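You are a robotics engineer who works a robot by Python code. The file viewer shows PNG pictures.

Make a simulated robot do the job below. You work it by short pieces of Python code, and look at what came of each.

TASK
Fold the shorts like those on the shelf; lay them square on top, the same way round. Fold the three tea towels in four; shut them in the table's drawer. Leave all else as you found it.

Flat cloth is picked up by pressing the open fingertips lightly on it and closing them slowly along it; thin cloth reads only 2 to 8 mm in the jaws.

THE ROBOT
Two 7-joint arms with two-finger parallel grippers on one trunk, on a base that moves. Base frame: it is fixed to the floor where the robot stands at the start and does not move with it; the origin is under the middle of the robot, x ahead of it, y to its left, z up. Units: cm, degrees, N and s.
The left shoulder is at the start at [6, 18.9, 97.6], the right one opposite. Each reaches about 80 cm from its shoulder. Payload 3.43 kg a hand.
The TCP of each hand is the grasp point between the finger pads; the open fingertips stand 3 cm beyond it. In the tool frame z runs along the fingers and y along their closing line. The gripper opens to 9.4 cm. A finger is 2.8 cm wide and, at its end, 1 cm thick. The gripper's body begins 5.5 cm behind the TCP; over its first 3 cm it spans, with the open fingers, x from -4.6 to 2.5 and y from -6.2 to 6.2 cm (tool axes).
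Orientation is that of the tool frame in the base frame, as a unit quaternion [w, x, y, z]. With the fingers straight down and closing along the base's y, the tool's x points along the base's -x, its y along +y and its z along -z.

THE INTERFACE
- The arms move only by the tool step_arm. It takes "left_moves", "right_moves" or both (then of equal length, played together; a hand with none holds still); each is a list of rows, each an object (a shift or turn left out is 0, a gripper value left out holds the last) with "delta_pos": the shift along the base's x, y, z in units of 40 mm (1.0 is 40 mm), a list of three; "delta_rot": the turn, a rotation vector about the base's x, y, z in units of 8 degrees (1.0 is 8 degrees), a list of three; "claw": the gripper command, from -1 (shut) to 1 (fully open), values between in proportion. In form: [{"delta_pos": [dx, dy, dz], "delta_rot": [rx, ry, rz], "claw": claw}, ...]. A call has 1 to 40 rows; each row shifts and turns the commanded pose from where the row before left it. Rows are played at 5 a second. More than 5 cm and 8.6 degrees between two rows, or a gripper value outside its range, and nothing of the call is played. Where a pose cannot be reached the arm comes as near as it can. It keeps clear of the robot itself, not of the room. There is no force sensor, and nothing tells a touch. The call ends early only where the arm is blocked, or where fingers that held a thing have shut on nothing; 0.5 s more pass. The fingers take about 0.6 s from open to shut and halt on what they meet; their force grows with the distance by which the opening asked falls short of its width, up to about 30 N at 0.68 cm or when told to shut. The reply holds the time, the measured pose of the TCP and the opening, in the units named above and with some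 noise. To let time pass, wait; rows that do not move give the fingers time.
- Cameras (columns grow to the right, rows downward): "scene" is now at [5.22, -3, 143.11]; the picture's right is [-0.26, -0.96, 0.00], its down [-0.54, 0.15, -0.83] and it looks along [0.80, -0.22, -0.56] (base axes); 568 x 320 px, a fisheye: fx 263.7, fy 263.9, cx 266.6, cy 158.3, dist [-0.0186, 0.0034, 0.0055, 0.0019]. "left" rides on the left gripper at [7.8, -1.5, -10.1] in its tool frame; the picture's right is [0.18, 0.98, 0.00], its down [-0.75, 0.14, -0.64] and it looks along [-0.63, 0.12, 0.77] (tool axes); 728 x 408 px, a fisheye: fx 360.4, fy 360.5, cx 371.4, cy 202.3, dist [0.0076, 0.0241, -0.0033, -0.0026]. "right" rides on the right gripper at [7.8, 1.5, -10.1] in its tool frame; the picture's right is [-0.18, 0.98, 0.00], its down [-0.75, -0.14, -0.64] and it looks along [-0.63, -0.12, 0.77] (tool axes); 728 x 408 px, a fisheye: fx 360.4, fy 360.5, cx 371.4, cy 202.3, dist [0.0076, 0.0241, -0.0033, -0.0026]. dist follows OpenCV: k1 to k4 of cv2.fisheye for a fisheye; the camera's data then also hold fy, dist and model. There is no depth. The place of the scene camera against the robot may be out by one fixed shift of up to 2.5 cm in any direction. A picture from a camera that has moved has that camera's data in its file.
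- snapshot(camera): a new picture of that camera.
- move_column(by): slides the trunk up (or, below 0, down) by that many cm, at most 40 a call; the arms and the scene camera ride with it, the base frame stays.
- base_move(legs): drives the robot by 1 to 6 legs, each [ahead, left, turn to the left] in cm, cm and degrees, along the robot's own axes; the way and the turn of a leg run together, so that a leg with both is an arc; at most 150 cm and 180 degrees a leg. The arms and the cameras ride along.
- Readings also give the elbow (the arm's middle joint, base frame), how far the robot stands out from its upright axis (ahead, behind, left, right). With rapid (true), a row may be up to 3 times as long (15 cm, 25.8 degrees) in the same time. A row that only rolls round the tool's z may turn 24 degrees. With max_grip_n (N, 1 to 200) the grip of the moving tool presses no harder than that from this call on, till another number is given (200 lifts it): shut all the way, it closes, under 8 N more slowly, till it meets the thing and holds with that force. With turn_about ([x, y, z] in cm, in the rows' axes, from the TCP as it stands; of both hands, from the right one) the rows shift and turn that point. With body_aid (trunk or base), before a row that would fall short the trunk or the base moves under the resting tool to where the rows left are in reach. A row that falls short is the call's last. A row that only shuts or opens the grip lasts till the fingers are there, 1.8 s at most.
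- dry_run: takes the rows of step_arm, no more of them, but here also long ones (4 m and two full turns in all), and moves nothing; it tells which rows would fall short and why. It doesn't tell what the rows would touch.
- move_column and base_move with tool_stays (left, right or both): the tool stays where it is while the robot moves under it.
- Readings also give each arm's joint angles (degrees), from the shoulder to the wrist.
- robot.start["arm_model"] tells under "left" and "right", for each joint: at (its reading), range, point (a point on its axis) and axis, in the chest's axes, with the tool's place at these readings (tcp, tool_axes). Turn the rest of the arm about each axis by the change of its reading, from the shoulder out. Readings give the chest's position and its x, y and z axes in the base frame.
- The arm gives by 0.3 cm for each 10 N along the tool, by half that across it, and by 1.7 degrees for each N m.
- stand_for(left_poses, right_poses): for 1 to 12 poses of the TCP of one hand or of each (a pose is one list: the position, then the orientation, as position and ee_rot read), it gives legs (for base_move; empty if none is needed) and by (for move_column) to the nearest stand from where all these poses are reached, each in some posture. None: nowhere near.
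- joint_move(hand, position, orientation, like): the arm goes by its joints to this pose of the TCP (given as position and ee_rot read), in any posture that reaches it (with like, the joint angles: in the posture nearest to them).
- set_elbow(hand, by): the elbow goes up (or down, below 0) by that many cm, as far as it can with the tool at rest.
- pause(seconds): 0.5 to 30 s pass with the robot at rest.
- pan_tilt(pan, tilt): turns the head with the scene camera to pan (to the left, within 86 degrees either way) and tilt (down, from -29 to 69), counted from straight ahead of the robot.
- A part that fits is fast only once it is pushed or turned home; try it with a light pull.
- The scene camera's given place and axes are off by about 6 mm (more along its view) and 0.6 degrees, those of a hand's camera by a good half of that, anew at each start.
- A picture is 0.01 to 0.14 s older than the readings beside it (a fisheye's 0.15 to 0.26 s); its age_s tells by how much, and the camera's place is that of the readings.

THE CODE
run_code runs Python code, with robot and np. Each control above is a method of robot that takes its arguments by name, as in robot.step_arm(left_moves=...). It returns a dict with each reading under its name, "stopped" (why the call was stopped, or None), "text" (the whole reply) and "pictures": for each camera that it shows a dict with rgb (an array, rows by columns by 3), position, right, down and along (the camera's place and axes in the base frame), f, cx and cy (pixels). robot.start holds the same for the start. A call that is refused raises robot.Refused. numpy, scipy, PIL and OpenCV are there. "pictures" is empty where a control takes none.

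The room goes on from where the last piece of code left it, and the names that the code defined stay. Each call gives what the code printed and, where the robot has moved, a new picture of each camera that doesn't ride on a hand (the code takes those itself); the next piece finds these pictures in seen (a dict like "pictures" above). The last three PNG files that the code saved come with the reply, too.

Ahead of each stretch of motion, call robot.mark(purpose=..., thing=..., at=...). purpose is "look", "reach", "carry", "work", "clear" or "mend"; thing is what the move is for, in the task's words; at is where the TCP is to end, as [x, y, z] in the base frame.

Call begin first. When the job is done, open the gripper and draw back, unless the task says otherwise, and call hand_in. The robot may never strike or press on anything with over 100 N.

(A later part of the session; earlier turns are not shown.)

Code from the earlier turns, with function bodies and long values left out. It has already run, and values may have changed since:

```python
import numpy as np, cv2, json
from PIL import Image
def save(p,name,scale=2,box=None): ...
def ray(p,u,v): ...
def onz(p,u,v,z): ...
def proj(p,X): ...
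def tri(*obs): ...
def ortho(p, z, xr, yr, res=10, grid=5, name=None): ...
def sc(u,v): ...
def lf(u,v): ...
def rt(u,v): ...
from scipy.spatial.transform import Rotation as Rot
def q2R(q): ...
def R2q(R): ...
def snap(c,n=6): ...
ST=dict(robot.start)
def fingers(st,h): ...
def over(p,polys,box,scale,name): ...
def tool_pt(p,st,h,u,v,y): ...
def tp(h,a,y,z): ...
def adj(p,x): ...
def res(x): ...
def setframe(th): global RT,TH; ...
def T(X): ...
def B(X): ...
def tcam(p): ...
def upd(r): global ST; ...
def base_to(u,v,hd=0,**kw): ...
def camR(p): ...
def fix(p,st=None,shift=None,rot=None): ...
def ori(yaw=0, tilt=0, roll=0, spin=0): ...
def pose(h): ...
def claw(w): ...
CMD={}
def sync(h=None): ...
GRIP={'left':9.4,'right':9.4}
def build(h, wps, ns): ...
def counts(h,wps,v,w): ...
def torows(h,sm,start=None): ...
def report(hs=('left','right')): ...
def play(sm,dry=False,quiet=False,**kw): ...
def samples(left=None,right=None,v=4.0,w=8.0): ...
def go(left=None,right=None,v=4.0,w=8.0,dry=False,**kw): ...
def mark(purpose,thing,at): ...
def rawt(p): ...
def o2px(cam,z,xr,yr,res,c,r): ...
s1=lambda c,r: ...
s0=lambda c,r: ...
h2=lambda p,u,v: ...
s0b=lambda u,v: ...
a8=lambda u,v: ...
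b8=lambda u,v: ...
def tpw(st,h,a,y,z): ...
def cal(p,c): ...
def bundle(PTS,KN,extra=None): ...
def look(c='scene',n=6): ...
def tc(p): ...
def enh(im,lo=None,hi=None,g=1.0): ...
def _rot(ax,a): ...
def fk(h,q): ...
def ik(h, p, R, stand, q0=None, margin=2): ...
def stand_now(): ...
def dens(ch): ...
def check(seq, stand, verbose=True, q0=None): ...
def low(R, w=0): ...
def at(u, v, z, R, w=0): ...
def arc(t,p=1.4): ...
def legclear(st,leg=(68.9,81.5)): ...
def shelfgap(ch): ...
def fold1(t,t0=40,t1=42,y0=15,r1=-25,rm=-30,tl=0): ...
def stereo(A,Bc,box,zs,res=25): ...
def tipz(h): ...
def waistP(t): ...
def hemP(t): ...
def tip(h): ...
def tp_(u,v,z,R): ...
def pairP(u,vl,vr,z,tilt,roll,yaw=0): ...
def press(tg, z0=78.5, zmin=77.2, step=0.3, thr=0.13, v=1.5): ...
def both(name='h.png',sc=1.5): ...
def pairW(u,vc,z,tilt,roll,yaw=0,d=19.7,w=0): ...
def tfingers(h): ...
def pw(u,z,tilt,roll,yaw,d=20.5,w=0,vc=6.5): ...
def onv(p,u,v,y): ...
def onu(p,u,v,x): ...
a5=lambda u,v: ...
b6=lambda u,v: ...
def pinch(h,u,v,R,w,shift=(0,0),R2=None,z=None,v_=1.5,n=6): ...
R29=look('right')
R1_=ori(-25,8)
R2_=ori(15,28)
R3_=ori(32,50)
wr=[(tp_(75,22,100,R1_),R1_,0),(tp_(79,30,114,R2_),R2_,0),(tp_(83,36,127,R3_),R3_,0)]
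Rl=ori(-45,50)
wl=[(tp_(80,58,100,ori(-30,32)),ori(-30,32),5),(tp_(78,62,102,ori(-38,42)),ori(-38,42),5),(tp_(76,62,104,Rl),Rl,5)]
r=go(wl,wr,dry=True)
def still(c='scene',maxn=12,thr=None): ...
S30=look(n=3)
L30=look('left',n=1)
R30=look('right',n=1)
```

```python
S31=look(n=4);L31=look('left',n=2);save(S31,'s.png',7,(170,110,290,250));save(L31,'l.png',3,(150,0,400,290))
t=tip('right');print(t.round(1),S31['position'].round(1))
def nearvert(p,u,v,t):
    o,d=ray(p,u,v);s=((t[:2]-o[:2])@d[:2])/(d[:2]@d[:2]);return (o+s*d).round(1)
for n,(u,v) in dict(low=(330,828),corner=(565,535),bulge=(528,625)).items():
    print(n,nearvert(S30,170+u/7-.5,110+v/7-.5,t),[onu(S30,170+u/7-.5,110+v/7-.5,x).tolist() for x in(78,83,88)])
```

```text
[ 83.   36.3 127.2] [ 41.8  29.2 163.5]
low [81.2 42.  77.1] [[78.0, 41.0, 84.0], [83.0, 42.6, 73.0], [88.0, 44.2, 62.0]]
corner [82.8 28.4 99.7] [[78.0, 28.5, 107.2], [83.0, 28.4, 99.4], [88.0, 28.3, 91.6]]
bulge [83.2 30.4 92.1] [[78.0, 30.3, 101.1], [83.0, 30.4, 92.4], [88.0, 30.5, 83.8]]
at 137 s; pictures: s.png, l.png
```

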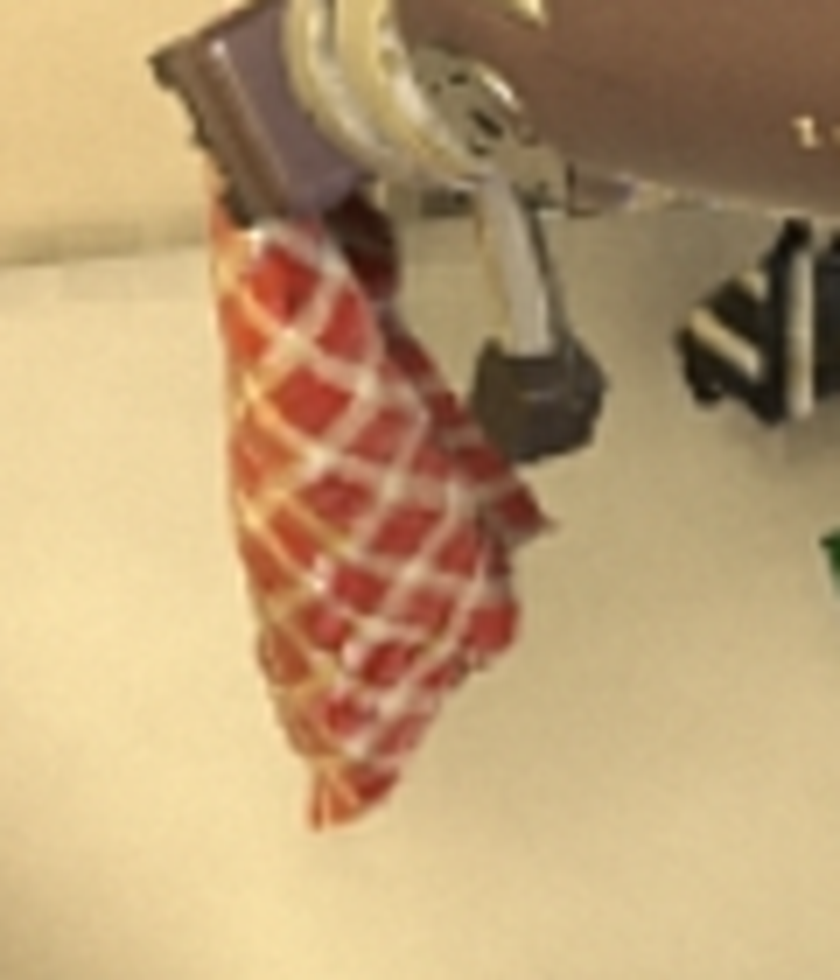

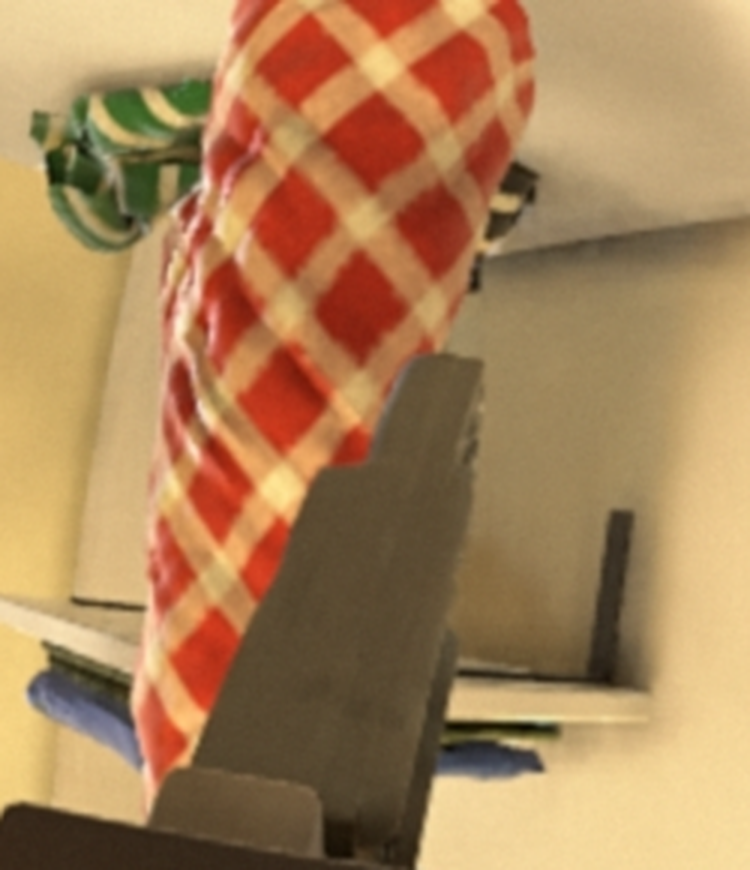

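```python
def jmove(h,p,R,like=None):
    kw=dict(hand=h,position=[float(a) for a in B(np.array(p,float))],orientation=[float(a) for a in R2q(RT*R)])
    if like is not None:kw['like']=[float(a) for a in like]
    r=upd(robot.joint_move(**kw));CMD[h]=(np.array(p,float),R)
    if r['stopped']:print('STOPPED',r['stopped']);sync(h)
    report([h]);return r
mark('carry','the red tea towel to the free part of the table',[88,70,128])
base_to(38.5,70);sync();st=stand_now();print(st)
Rr=ori(28,52,spin=105);pr=tp_(90,71,125.5,Rr)
q,e,ch=ik('right',pr,Rr,st,[-30,0,7,110,-10,15,120]);print(q.round(),e)
mark('work','turn the red tea towel to show its next corner',pr)
jmove('right',pr,Rr,q)
still();S32=look(n=2);L32=look('left',n=1);save(S32,'s.png',6,(150,90,330,250));save(L32,'l.png')
```

```text
base [38.4 70.   0. ] 0.1 None
(np.float64(38.756109576540126), np.float64(70.29243821700321), np.float64(-0.005358921291467958), np.float64(119.79))
[-21.  -3.  15. 108.  35.  10.  66.] 0.017244028279130748
Traceback (most recent call last):
  File "code63", line 13, in <module>
    jmove('right',pr,Rr,q)
    ~~~~~^^^^^^^^^^^^^^^^^
  File "code63", line 5, in jmove
    r=upd(robot.joint_move(**kw));CMD[h]=(np.array(p,float),R)
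          ~~~~~~~~~~~~~~~~^^^^^^
Refused: it found no way there; nothing moved
at 140 s; pictures: scene
```

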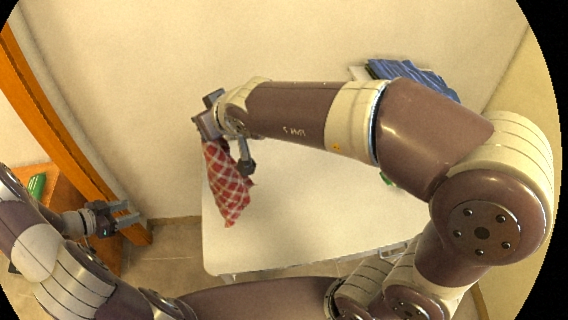

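```python
Ra=ori(16,52,spin=25);Rr=ori(4,56,spin=82)
wr=[(tp_(86,74,127,Ra),Ra,0),(tp_(90,71,125.5,Rr),Rr,0)]
r=go(right=wr,dry=True)
if 'short' not in r['text']:
    go(right=wr,v=2,w=7)
    still();S32=look(n=2);L32=look('left',n=1);save(S32,'s.png',6,(150,90,330,250));save(L32,'l.png')
```

```text
dry 14 every row is in reach
right [ 87.55  70.61 127.07] off [ 0.03 -0.22 -0.11] 0.3 w 0.17 q [-35.1, -6.9, 26.1, 102.3, 103.3, -26.1, -4.4]
94 41 27 40 53 89 201 61 112 80 130
at 149 s; pictures: scene, s.png, l.png
```

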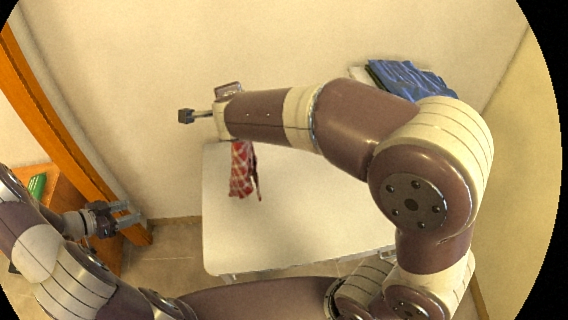

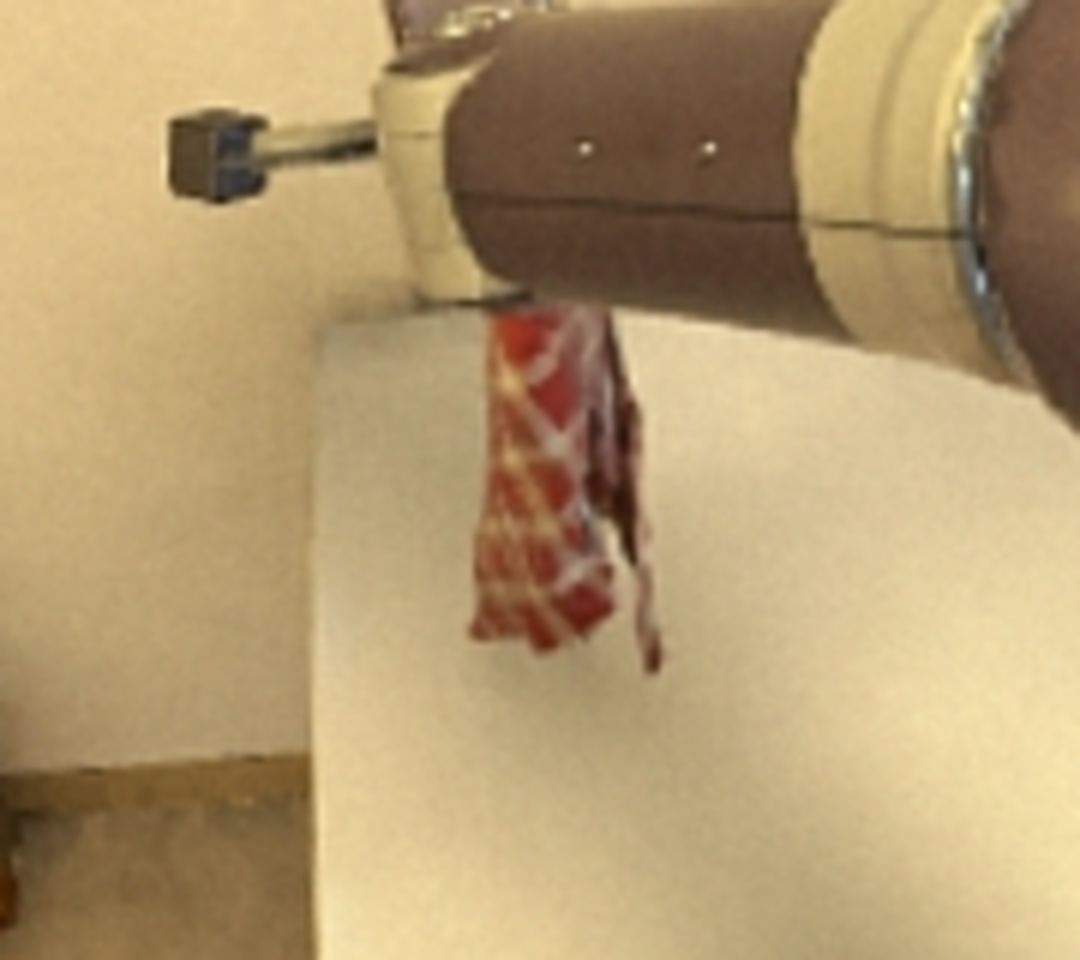

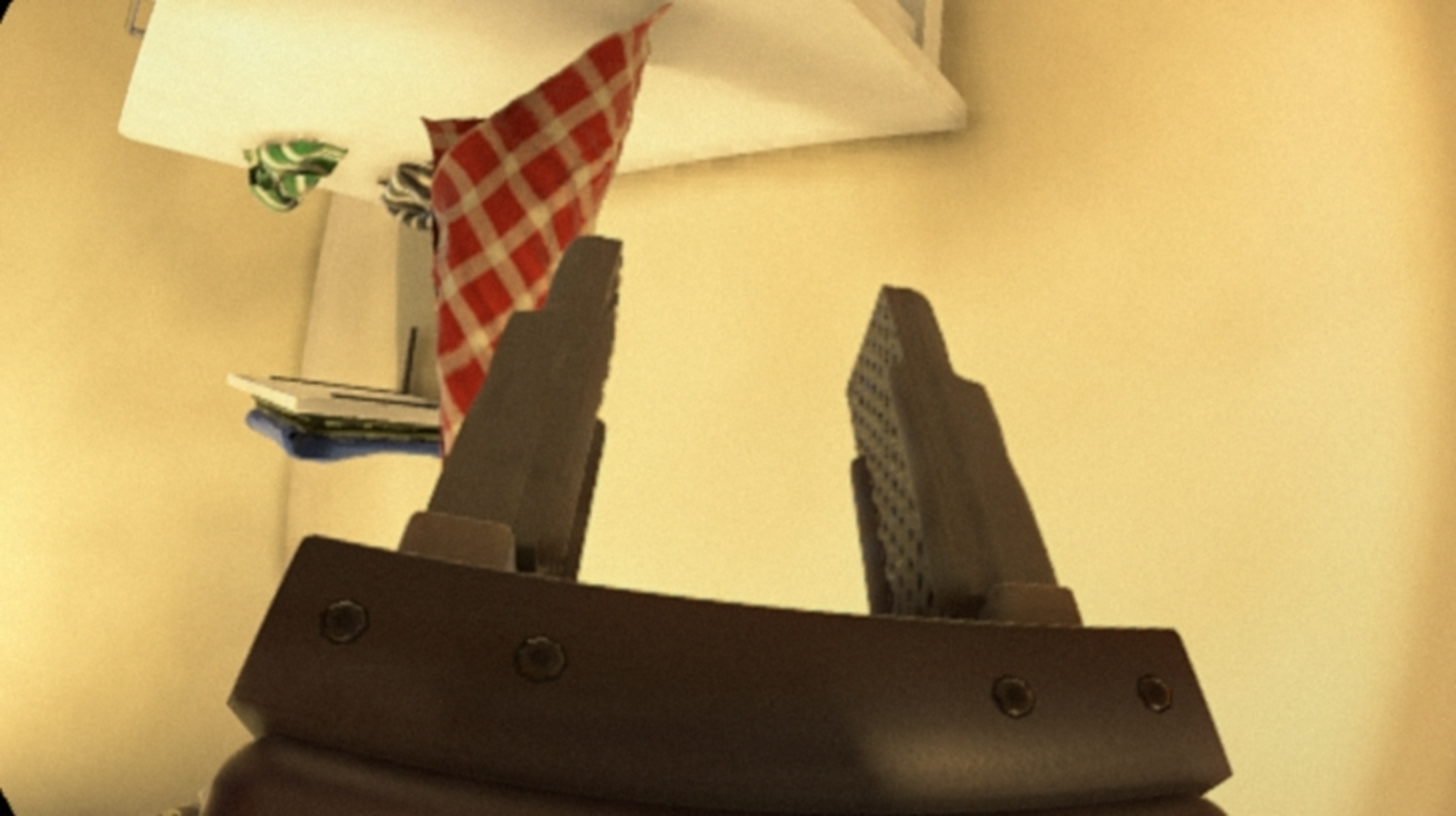

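```python
ims=[];PR=[]
for i in range(3):
    a=look('scene',1);b=look('left',1);PR.append((a,b))
    A=cv2.resize(a['rgb'][130:220,205:285],None,fx=6,fy=6,interpolation=cv2.INTER_CUBIC);Bm=cv2.resize(b['rgb'][0:135,190:350],None,fx=3,fy=3,interpolation=cv2.INTER_CUBIC)
    ims.append(np.vstack([A,Bm]))
Image.fromarray(np.hstack(ims)).save('a.png')
print(tri((S32,150+654/6-.5,90+674/6-.5),(L32,422/2-.25,117/2-.25)),tri((S32,150+472/6-.5,90+638/6-.5),(L32,670/2-.25,4/2-.25)))
```

```text
(array([82.99, 65.89, 89.49]), [0.04, 0.04]) (array([93.39, 76.53, 78.83]), [0.39, 0.39])
at 150 s; pictures: a.png
```

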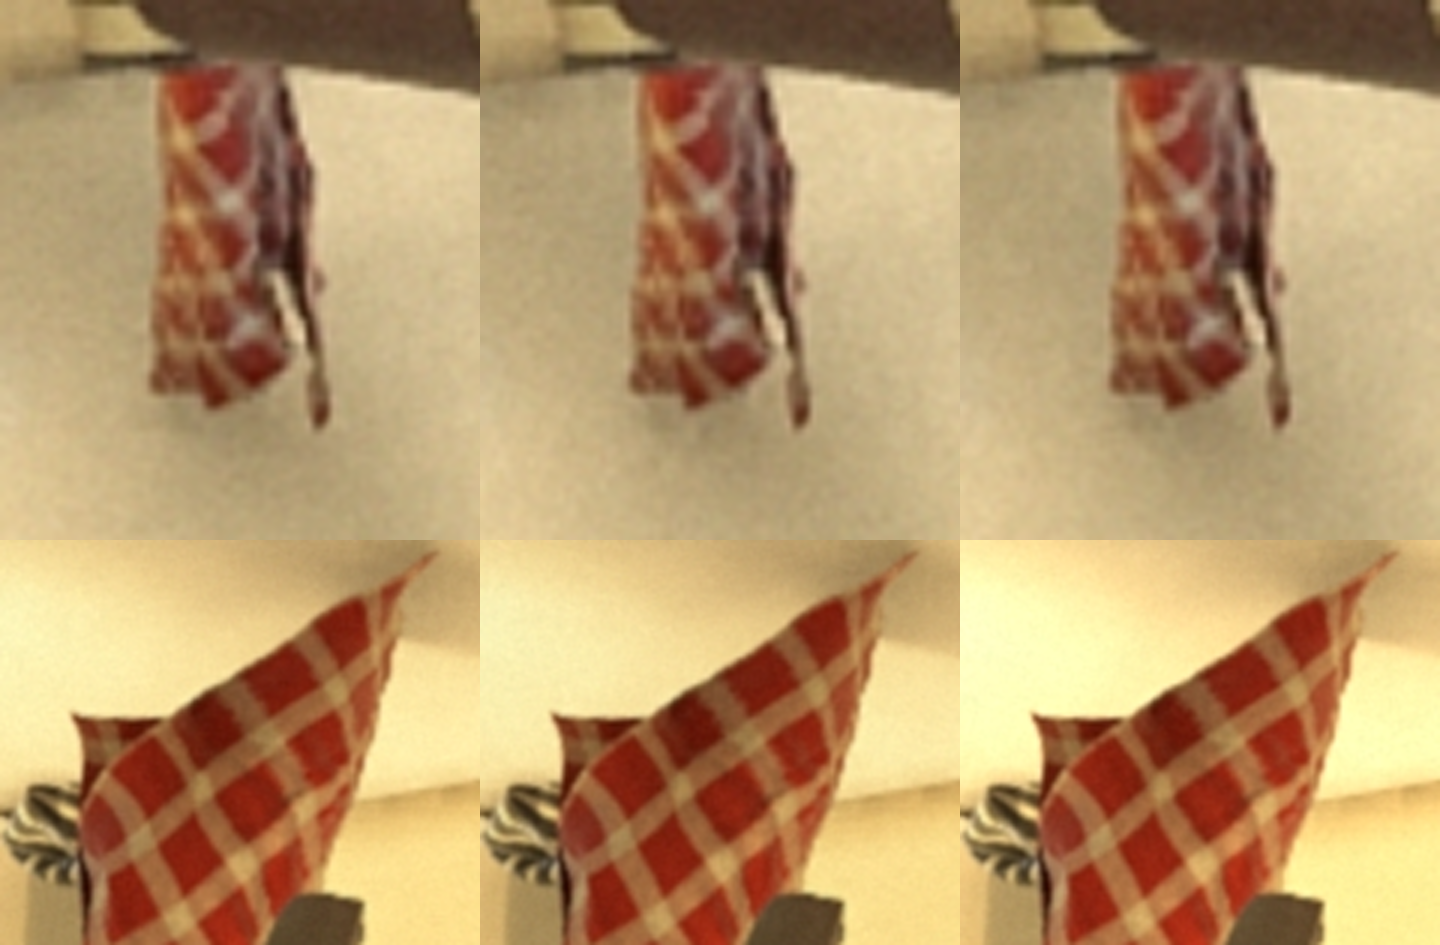

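```python
def fkT(h,q,st=None):
    st=st or stand_now();C=_rot([0,0,1],np.radians(st[2]));t,R,pts,_=fk(h,q)
    return C@t+np.array([st[0],st[1],st[3]]),Rot.from_matrix(C@R)
def jsamples(h,p1,R1,qg,w1,vmax=4.2,wmax=7.5,n=None):
    # rows that follow a straight line in joint space, so the wrist keeps to the wanted branch
    q0=np.array(ST[h+'_joint angles'],float);q1,e,_=ik(h,p1,R1,stand_now(),qg)
    if e>.3:print('ik err',e)
    p0,R0_=CMD[h];a,Ra=fkT(h,q0);b,Rb=fkT(h,q1);d0=p0-a;d1=p1-b;r0=(R0_*Ra.inv()).as_rotvec();r1=(R1*Rb.inv()).as_rotvec()
    def f(t):
        p,R=fkT(h,q0+(q1-q0)*t);return p+d0*(1-t)+d1*t,Rot.from_rotvec(r0*(1-t)+r1*t)*R,GRIP[h]+(w1-GRIP[h])*t
    ts=np.linspace(0,1,61);F=[f(t) for t in ts]
    c=np.r_[0,np.cumsum([max(np.linalg.norm(F[i+1][0]-F[i][0])/vmax,np.degrees((F[i+1][1]*F[i][1].inv()).magnitude())/wmax,abs(q1-q0).max()/60/14) for i in range(60)])]
    n=max(n or 0,int(np.ceil(c[-1])));print(h,'q',q1.round(),'rows',n)
    return [f(t) for t in np.interp(np.linspace(0,c[-1],n+1)[1:],c,ts)]
Rl=ori(-8,52);tg=np.array([85.4,66,90.9]);pre=tg-Rl.apply([0,0,7.5])
sm={'left':jsamples('left',tp_(*pre,Rl),Rl,[-40,10,30,110,40,-38,0],3.6)}
print(np.array([s[0]+s[1].apply([0,0,3]) for s in sm['left']]).round(0)[::2].tolist())
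print(check({'left':[sm['left'][-1],(tp_(*tg,Rl),Rl)],'right':[pose('right')]*2},stand_now(),True,{'left':[-40,10,30,110,40,-38,0]}))
r=play(sm,dry=True)
```

```text
left q [-50.  25.  44. 112.  41. -53.   1.] rows 16
[[76.0, 100.0, 102.0], [76.0, 97.0, 98.0], [76.0, 94.0, 95.0], [76.0, 92.0, 92.0], [78.0, 88.0, 91.0], [80.0, 83.0, 91.0], [81.0, 77.0, 93.0], [80.0, 70.0, 94.0]]
0 l e0.0 [-50, 25, 44, 112, 41, -53, 1] r e0.0 [-35, -7, 26, 102, 103, -26, -4] gap 10
1 l e0.0 [-42, 37, 43, 98, 36, -50, -2] r e0.0 [-35, -7, 26, 102, 103, -26, -4] gap 10
(0.01, np.float64(9.6))
dry 16 every row is in reach
at 150 s; pictures: scene
```

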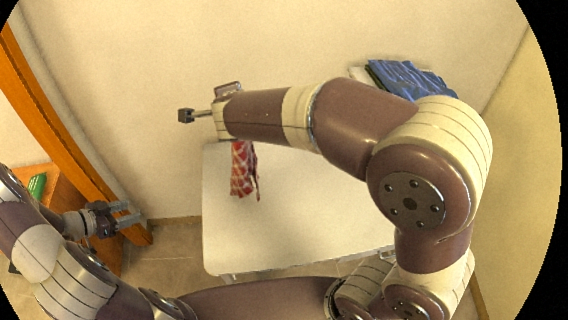

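```python
Rl=ori(-25,54);tg=np.array([85.3,65.8,90.9]);pre=tg-Rl.apply([0,0,7.5])
sm={'left':jsamples('left',tp_(*pre,Rl),Rl,[-40,10,30,110,40,-38,0],4.0)}
print(check({'left':[sm['left'][-1],(tp_(*tg,Rl),Rl)],'right':[pose('right')]*2},stand_now(),True,{'left':[-40,10,30,110,40,-38,0]}))
r=play(sm,dry=True)
if 'short' not in r['text']:
    mark('reach','the next corner of the red tea towel',tp_(*tg,Rl));play(sm)
    L33=look('left',2);save(L33,'l.png');S33=look(n=2);save(S33,'s.png',6,(150,90,330,250))
```

```text
left q [-35.  20.  52. 114.  10. -61.   1.] rows 17
0 l e0.0 [-35, 20, 52, 114, 10, -61, 1] r e0.0 [-35, -7, 26, 102, 103, -26, -4] gap 11
1 l e0.0 [-33, 34, 50, 98, 8, -55, 0] r e0.0 [-35, -7, 26, 102, 103, -26, -4] gap 10
(0.01, np.float64(10.3))
dry 17 every row is in reach
left [77.54 69.18 97.13] off [-0.06 -0.21  0.06] 0.2 w 4.09 q [-35.8, -11.4, 91.3, 88.6, 13.1, -42.7, -3.3]
at 154 s; pictures: scene, l.png, s.png
```

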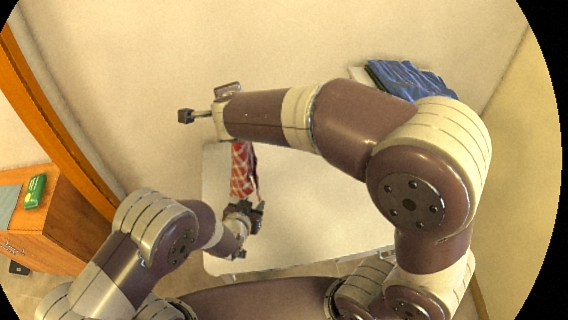

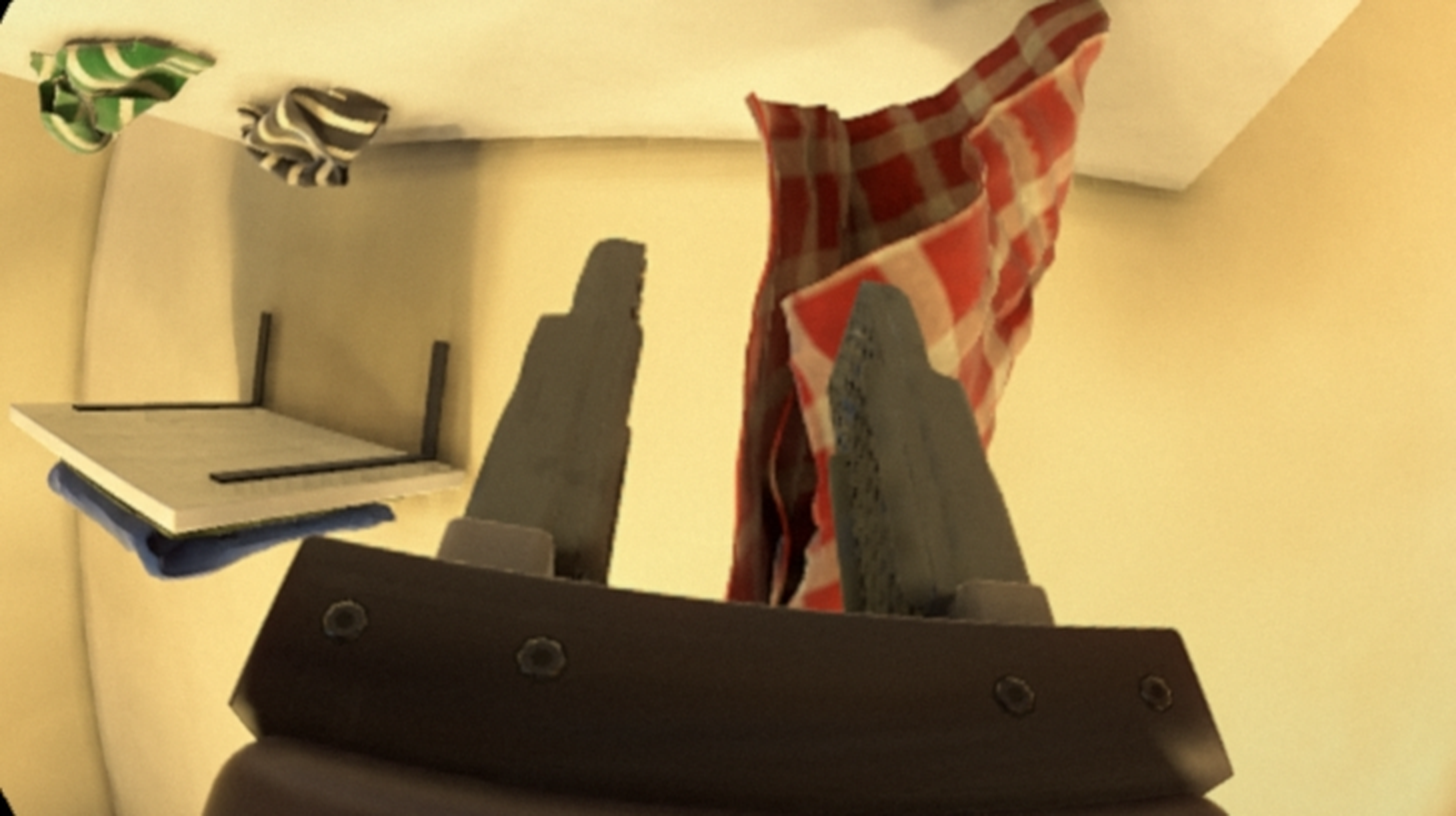

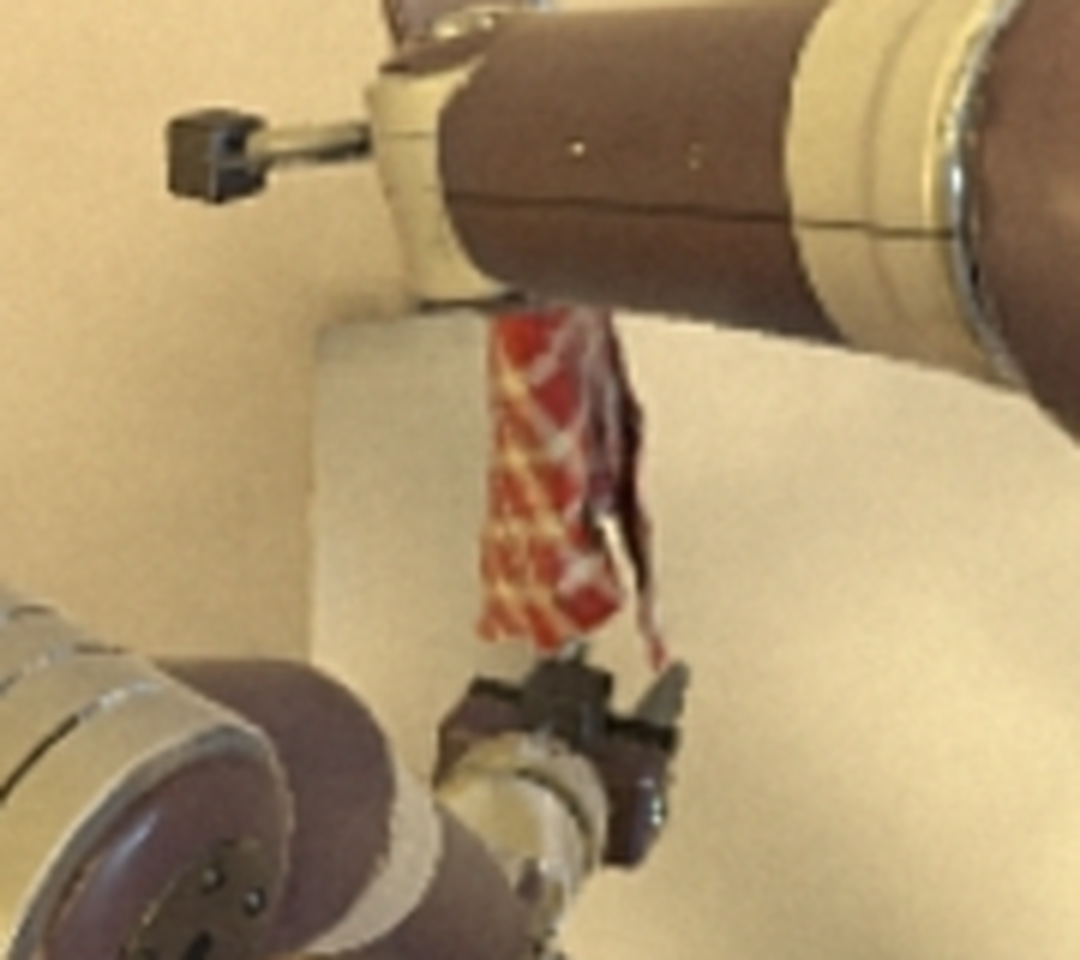

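```python
s6=lambda P_,u,v:(P_,150+u/6-.5,90+v/6-.5);hh=lambda P_,u,v:(P_,u/2-.25,v/2-.25)
print('long',tri(s6(S33,659,672),hh(L33,750,93)),tri(hh(PR[2][1],2*(190+73/3),2*(172/3)),hh(L33,750,93)))
print('short',tri(s6(S33,621,603),hh(L33,783,300)))
print('long edge up',[onv(L33,u/2,v/2,66.1).tolist() for u,v in[(750,93),(770,160),(770,260),(828,107)]])
print(tip('left'))
```

```text
long (array([83.62, 65.71, 88.75]), [0.26, 0.26]) (array([83.38, 66.07, 89.1 ]), [0.15, 0.15])
short (array([84.76, 67.29, 94.31]), [0.15, 0.15])
long edge up [[83.4, 66.1, 89.0], [85.8, 66.1, 90.1], [87.3, 66.1, 92.9], [91.5, 66.1, 86.1]]
[79.74014116 68.16187201 95.36217273]
at 154 s; pictures: none, as the robot has not moved
```

```python
Rl=ori(-20,58);tg=np.array([85.9,65.5,90.0])
wl=[(tp_(81.5,66.9,92.2,Rl),Rl,3.4),(tp_(*tg,Rl),Rl,3.2)]
r=go(left=wl,v=1.6,dry=True)
if 'short' not in r['text']:
    go(left=wl,v=1.6);L34=look('left',1);save(L34,'l.png')
```

```text
dry 7 every row is in reach
left [83.61 66.18 91.63] off [ 0.1  -0.19  0.04] 0.3 w 3.33 q [-36.7, 20.8, 77.8, 73.2, 18.3, -49.9, -2.9]
at 156 s; pictures: scene, l.png
```

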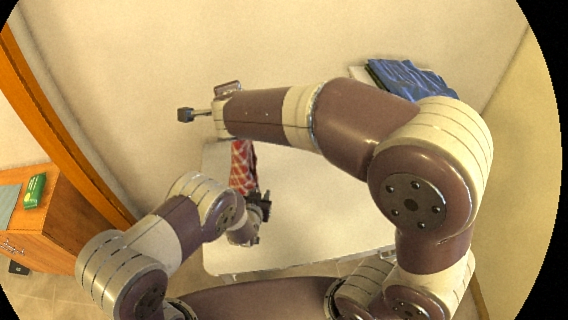

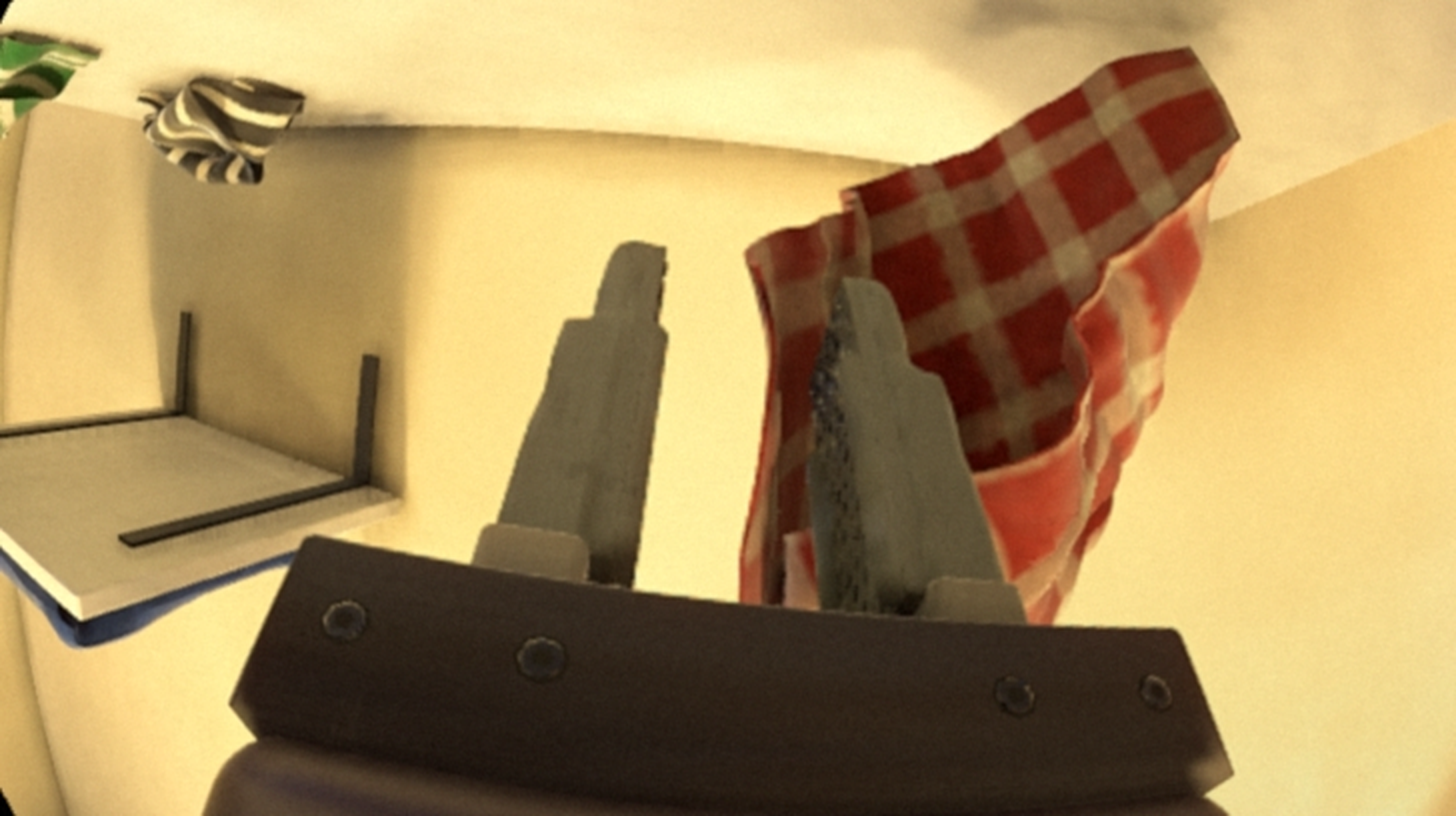

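```python
X,e=tri(hh(L33,750,93),hh(L34,747,253));print(X,e);X2,e=tri(hh(L33,783,300),hh(L34,783,535));print(X2,e)
X3,e=tri(hh(PR[2][1],2*(190+73/3),2*(172/3)),hh(L34,747,253));print(X3,e)
p,R=pose('left');print([R.inv().apply(x-p).round(1) for x in(X,X2,X3)])
```

```text
[83.86 65.82 88.77] [0.07, 0.07]
[86.29 66.91 94.22] [0.08, 0.08]
[83.56 65.77 88.97] [0.16, 0.16]
[array([ 2.2, -0.2,  1.8]), array([-3.4,  1.6,  0.5]), array([ 2.2, -0.4,  1.5])]
at 156 s; pictures: none, as the robot has not moved
```

```python
go(left=[(None,None,1.2,None,2),(None,None,0,None,1)])
assert ST['left_gripper_width']>0.02
Rl1=ori(-22,50);Rr1=ori(12,50,spin=60);Rl2=ori(-28,42);Rr2=ori(22,42,spin=20)
wl=[(tp_(85,73,99,Rl1),Rl1,0),(tp_(90,81,113,Rl2),Rl2,0)];wr=[(tp_(91,62,123,Rr1),Rr1,0),(tp_(90,49,113,Rr2),Rr2,0)]
for a,b in zip(wl,wr):print(np.linalg.norm(a[0]+a[1].apply([0,0,3])-b[0]-b[1].apply([0,0,3])))
r=go(wl,wr,v=3,dry=True)
```

```text
left [83.6  66.16 91.69] off [ 0.09 -0.21  0.1 ] 0.2 w 0.56 q [-36.8, 20.8, 78.0, 73.1, 18.4, -50.4, -2.9]
27.07397274136177
31.999999999999996
dry 11 right hand would fall short: row 4, 5, 6, 7, 8, 9, 10, 11 (row 4: the arm can't take that pose from this posture; short by 0.7 cm and 2.0 degrees; another posture of the arm reaches the last pose; with body_aid the robot looks for a place from which the rows are in reach)
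at 158 s; pictures: scene
```

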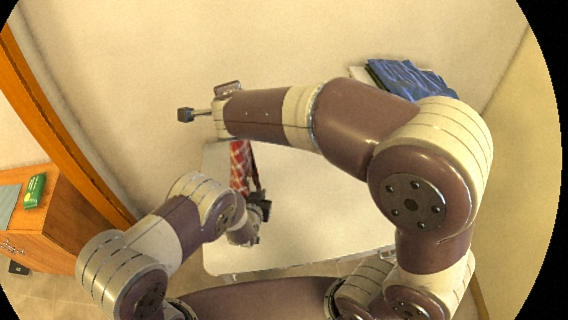

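```python
L35,R35=both();print(robot.snapshot(camera='left')['text'])
Rl2=ori(-28,46);Rr2=ori(20,50,spin=70)
st=stand_now()
print(ik('left',tp_(90,81,113,Rl2),Rl2,st,[0,10,40,100,40,-30,-30])[:2],ik('right',tp_(90,49,113,Rr2),Rr2,st,[10,10,40,100,-40,-30,100])[:2])
```

```text
taken
(array([-8.97388591e-03,  1.05570673e+01,  1.00673322e+01,  1.23529197e+02,
       -7.23107348e+01, -2.07350024e+01,  5.09351509e+01]), 0.015239822510481758) (array([ 16.31705683,   1.89045338,  26.4812896 , 116.2161943 ,
       -74.08137306, -28.13223722, 116.76539574]), 0.004092199463026275)
at 161 s; pictures: h.png
```

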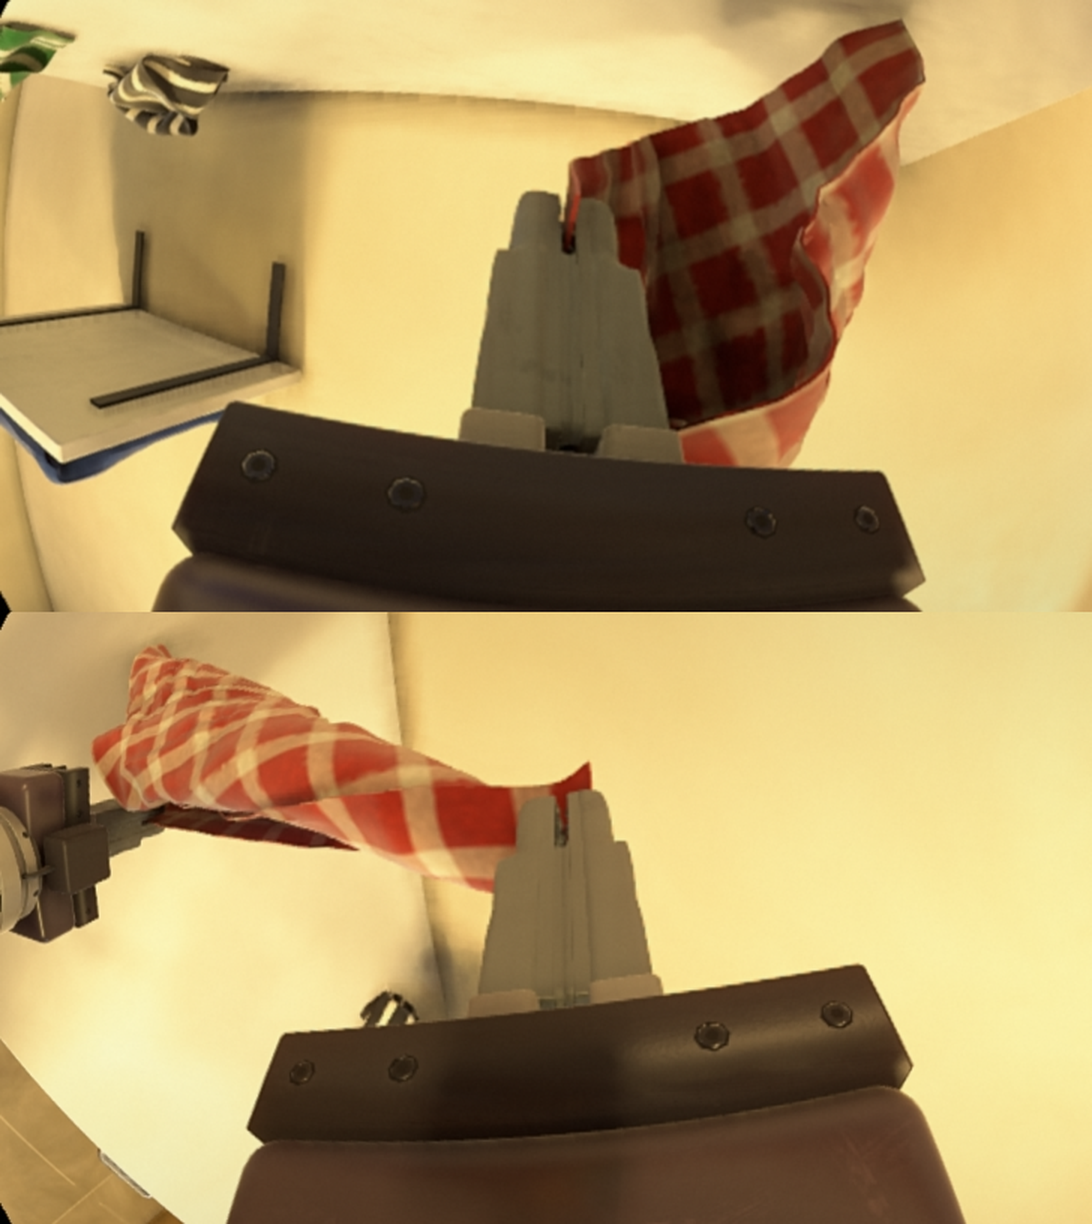

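```python
Rl2=ori(-28,48);Rr2=ori(22,48,spin=160)
sr=jsamples('right',tp_(89,48.5,117,Rr2),Rr2,[15,2,26,116,100,28,30],0,vmax=2.5)
n=len(sr)
Rl1=ori(-24,54)
sl=build('left',[(tp_(81,69,96,Rl1),Rl1,0),(tp_(83,79,106,ori(-26,50)),ori(-26,50),0),(tp_(89,83.5,117,Rl2),Rl2,0)],[n//4,n*3//8,n-n//4-n*3//8])
sm={'left':sl,'right':sr}
print(np.round([np.linalg.norm(a[0]+a[1].apply([0,0,3])-b[0]-b[1].apply([0,0,3])) for a,b in zip(sl,sr)],1))
print(np.array([s[0]+s[1].apply([0,0,3]) for s in sr]).round(0)[::3].tolist())
r=play(sm,dry=True)
if 'short' not in r['text']:
    mark('work','spread the red tea towel',sl[-1][0]);play(sm)
    still(maxn=6);S36=look(n=1);save(S36,'s.png',5,(130,60,400,270));L36,R36=both()
```

```text
right q [ 18.   2.  15. 120.  84.  29.  47.] rows 11
[32.7 30.1 27.9 26.6 26.4 27.3 27.8 29.  30.6 32.7 35. ]
[[91.0, 69.0, 125.0], [93.0, 63.0, 122.0], [93.0, 56.0, 120.0], [90.0, 50.0, 118.0]]
dry 11 every row is in reach
left [ 87.14  84.22 119.02] off [ 0.1  -0.33  0.01] 0.6 w 0.21 q [4.8, 5.5, 7.1, 125.4, -88.4, -23.7, 64.4]
right [ 86.92  47.54 118.96] off [-0.01 -0.13 -0.05] 1.0 w 0.17 q [19.0, 6.1, 8.0, 123.8, 86.3, 30.0, 44.7]
914 1365 1029 1539 1740
at 165 s; pictures: scene, s.png, h.png
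```

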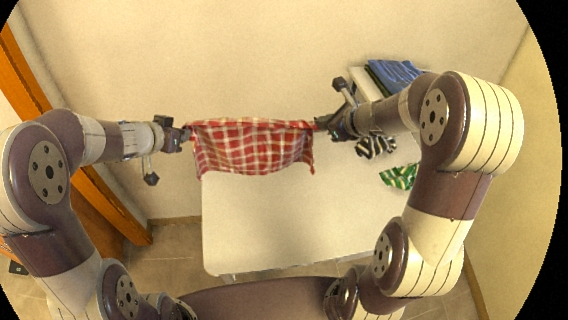

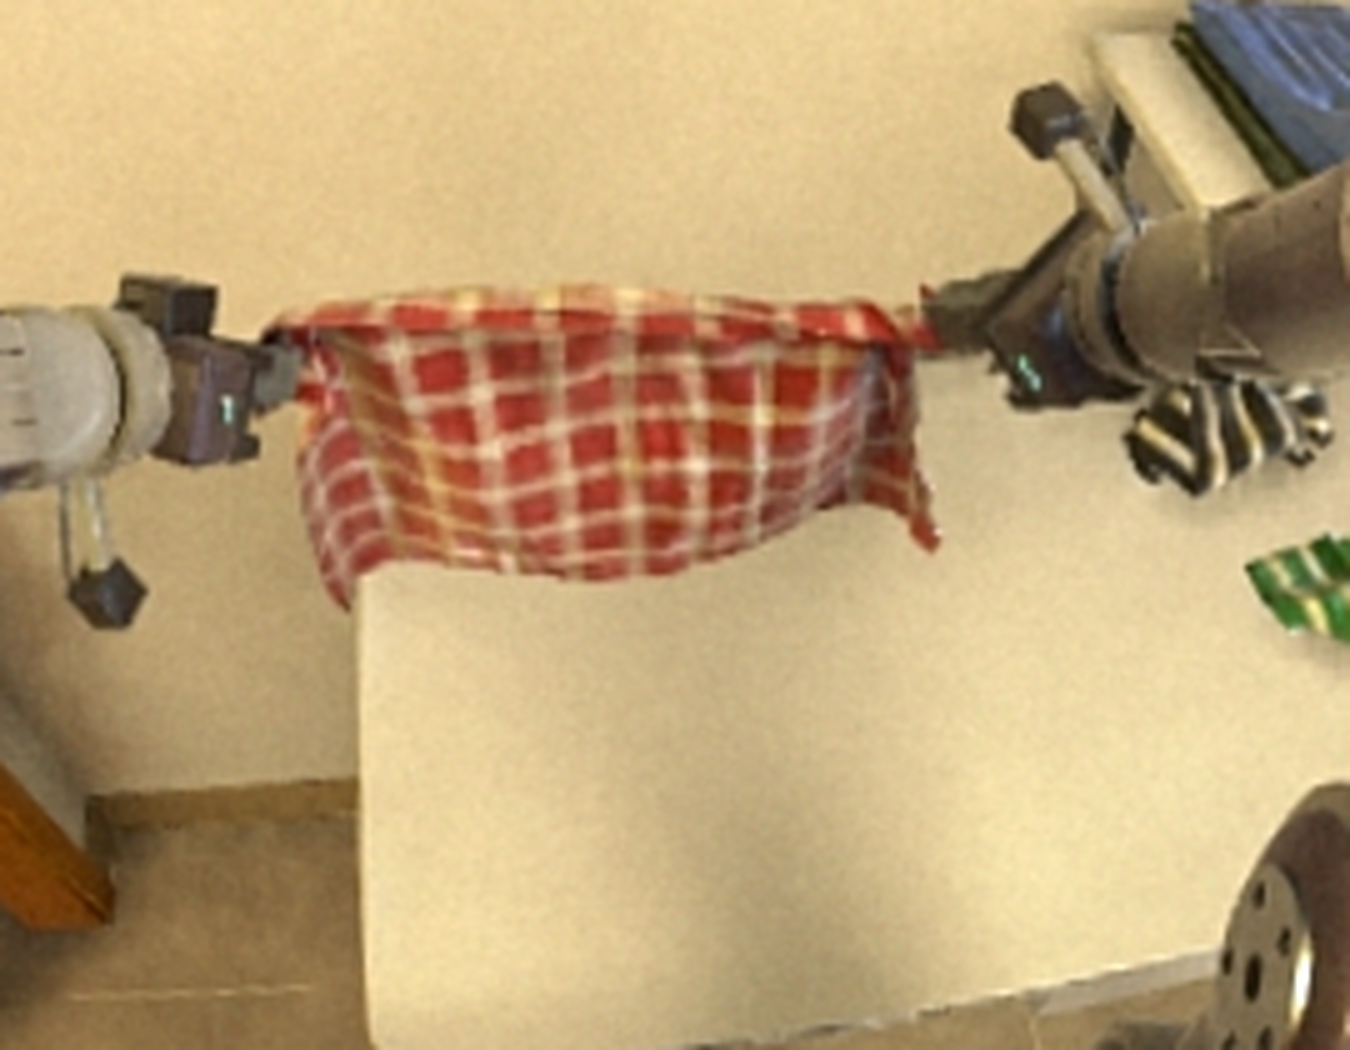

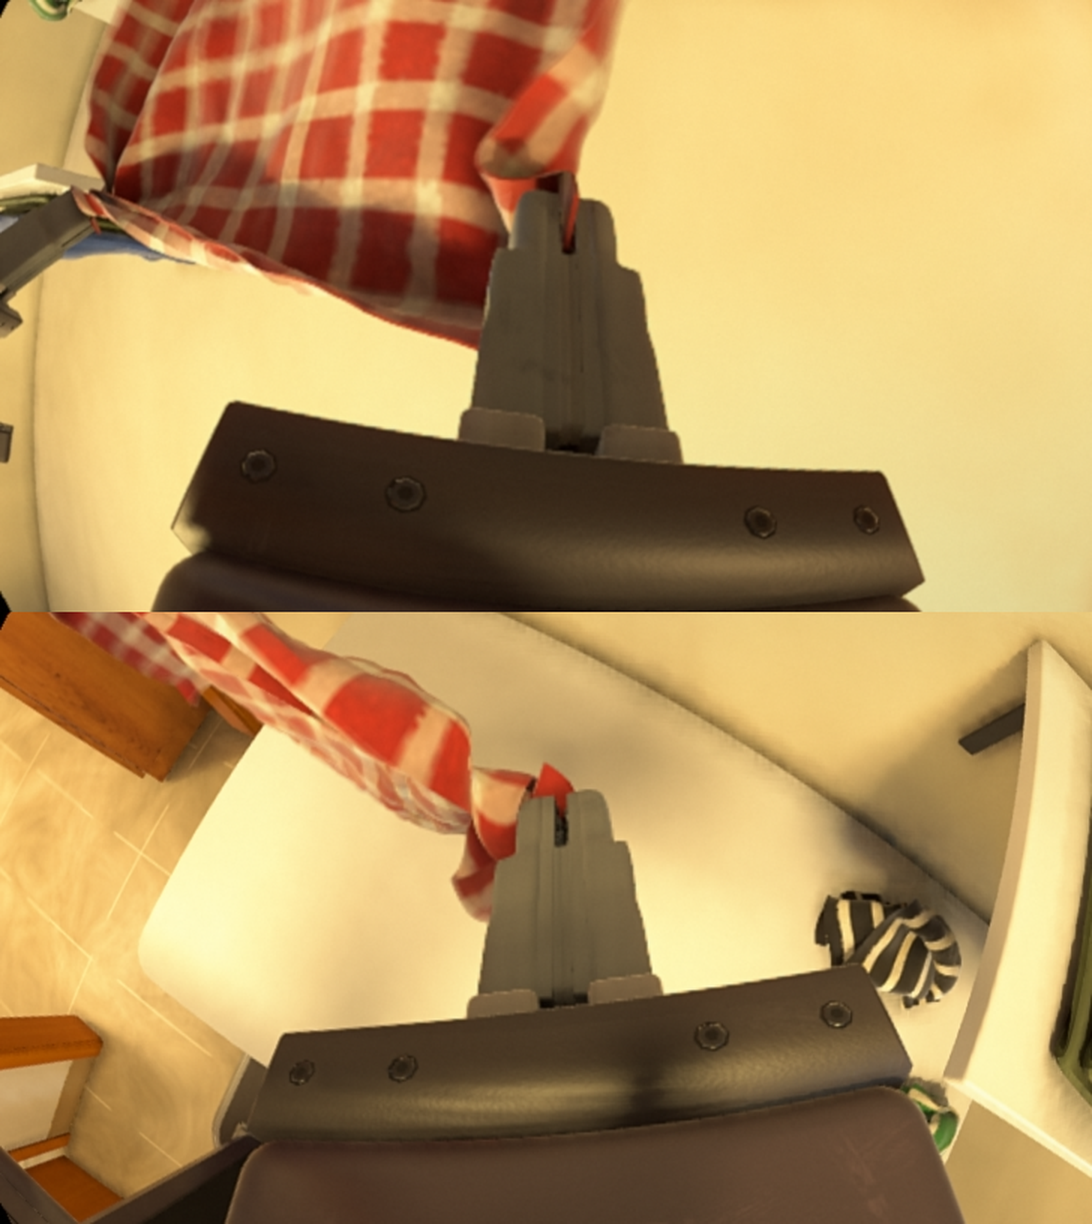

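```python
mark('work','spread the red tea towel',[76,84,116])
base_to(26.5,66);sync();print(stand_now(),tip('left').round(1),tip('right').round(1))
VC=66.0
def hold(u,z,tilt,yaw,d,sl,sr,w=0,vc=None,du=0):
    vc=VC if vc is None else vc
    Rl=ori(-yaw,tilt,spin=sl);Rr=ori(yaw,tilt,spin=sr)
    return (tp_(u+du,vc+d/2,z-.35,Rl),Rl,w),(tp_(u-du,vc-d/2,z+.35,Rr),Rr,w)
sq=[hold(75,115.5,42,24,35.6,35,205),hold(73,114,36,22,36,68,250)]
wl=[s[0] for s in sq];wr=[s[1] for s in sq]
r=go(wl,wr,dry=True)
if 'short' not in r['text']:
    go(wl,wr,v=2);still(maxn=6);S37=look(n=1);save(S37,'s.png',5,(110,60,380,270));L37,R37=both()
```

```text
base [26.9 66.2  0. ] -0.1 None
(np.float64(26.76326056183632), np.float64(65.92775351928242), np.float64(0.09918407092742645), np.float64(120.07)) [ 77.   79.1 117. ] [ 77.   44.4 117. ]
dry 12 every row is in reach
left [ 71.45  84.69 116.01] off [ 0.08  0.03 -0.07] 0.3 w 0.21 q [9.0, 2.2, 10.3, 126.3, -116.1, -20.1, 23.6]
right [ 71.33  47.56 116.8 ] off [-0.04  0.22  0.02] 0.5 w 0.17 q [8.3, 10.4, -7.5, 135.5, 60.5, 19.4, 165.7]
168 187 497 171 85
at 172 s; pictures: scene, s.png, h.png
```

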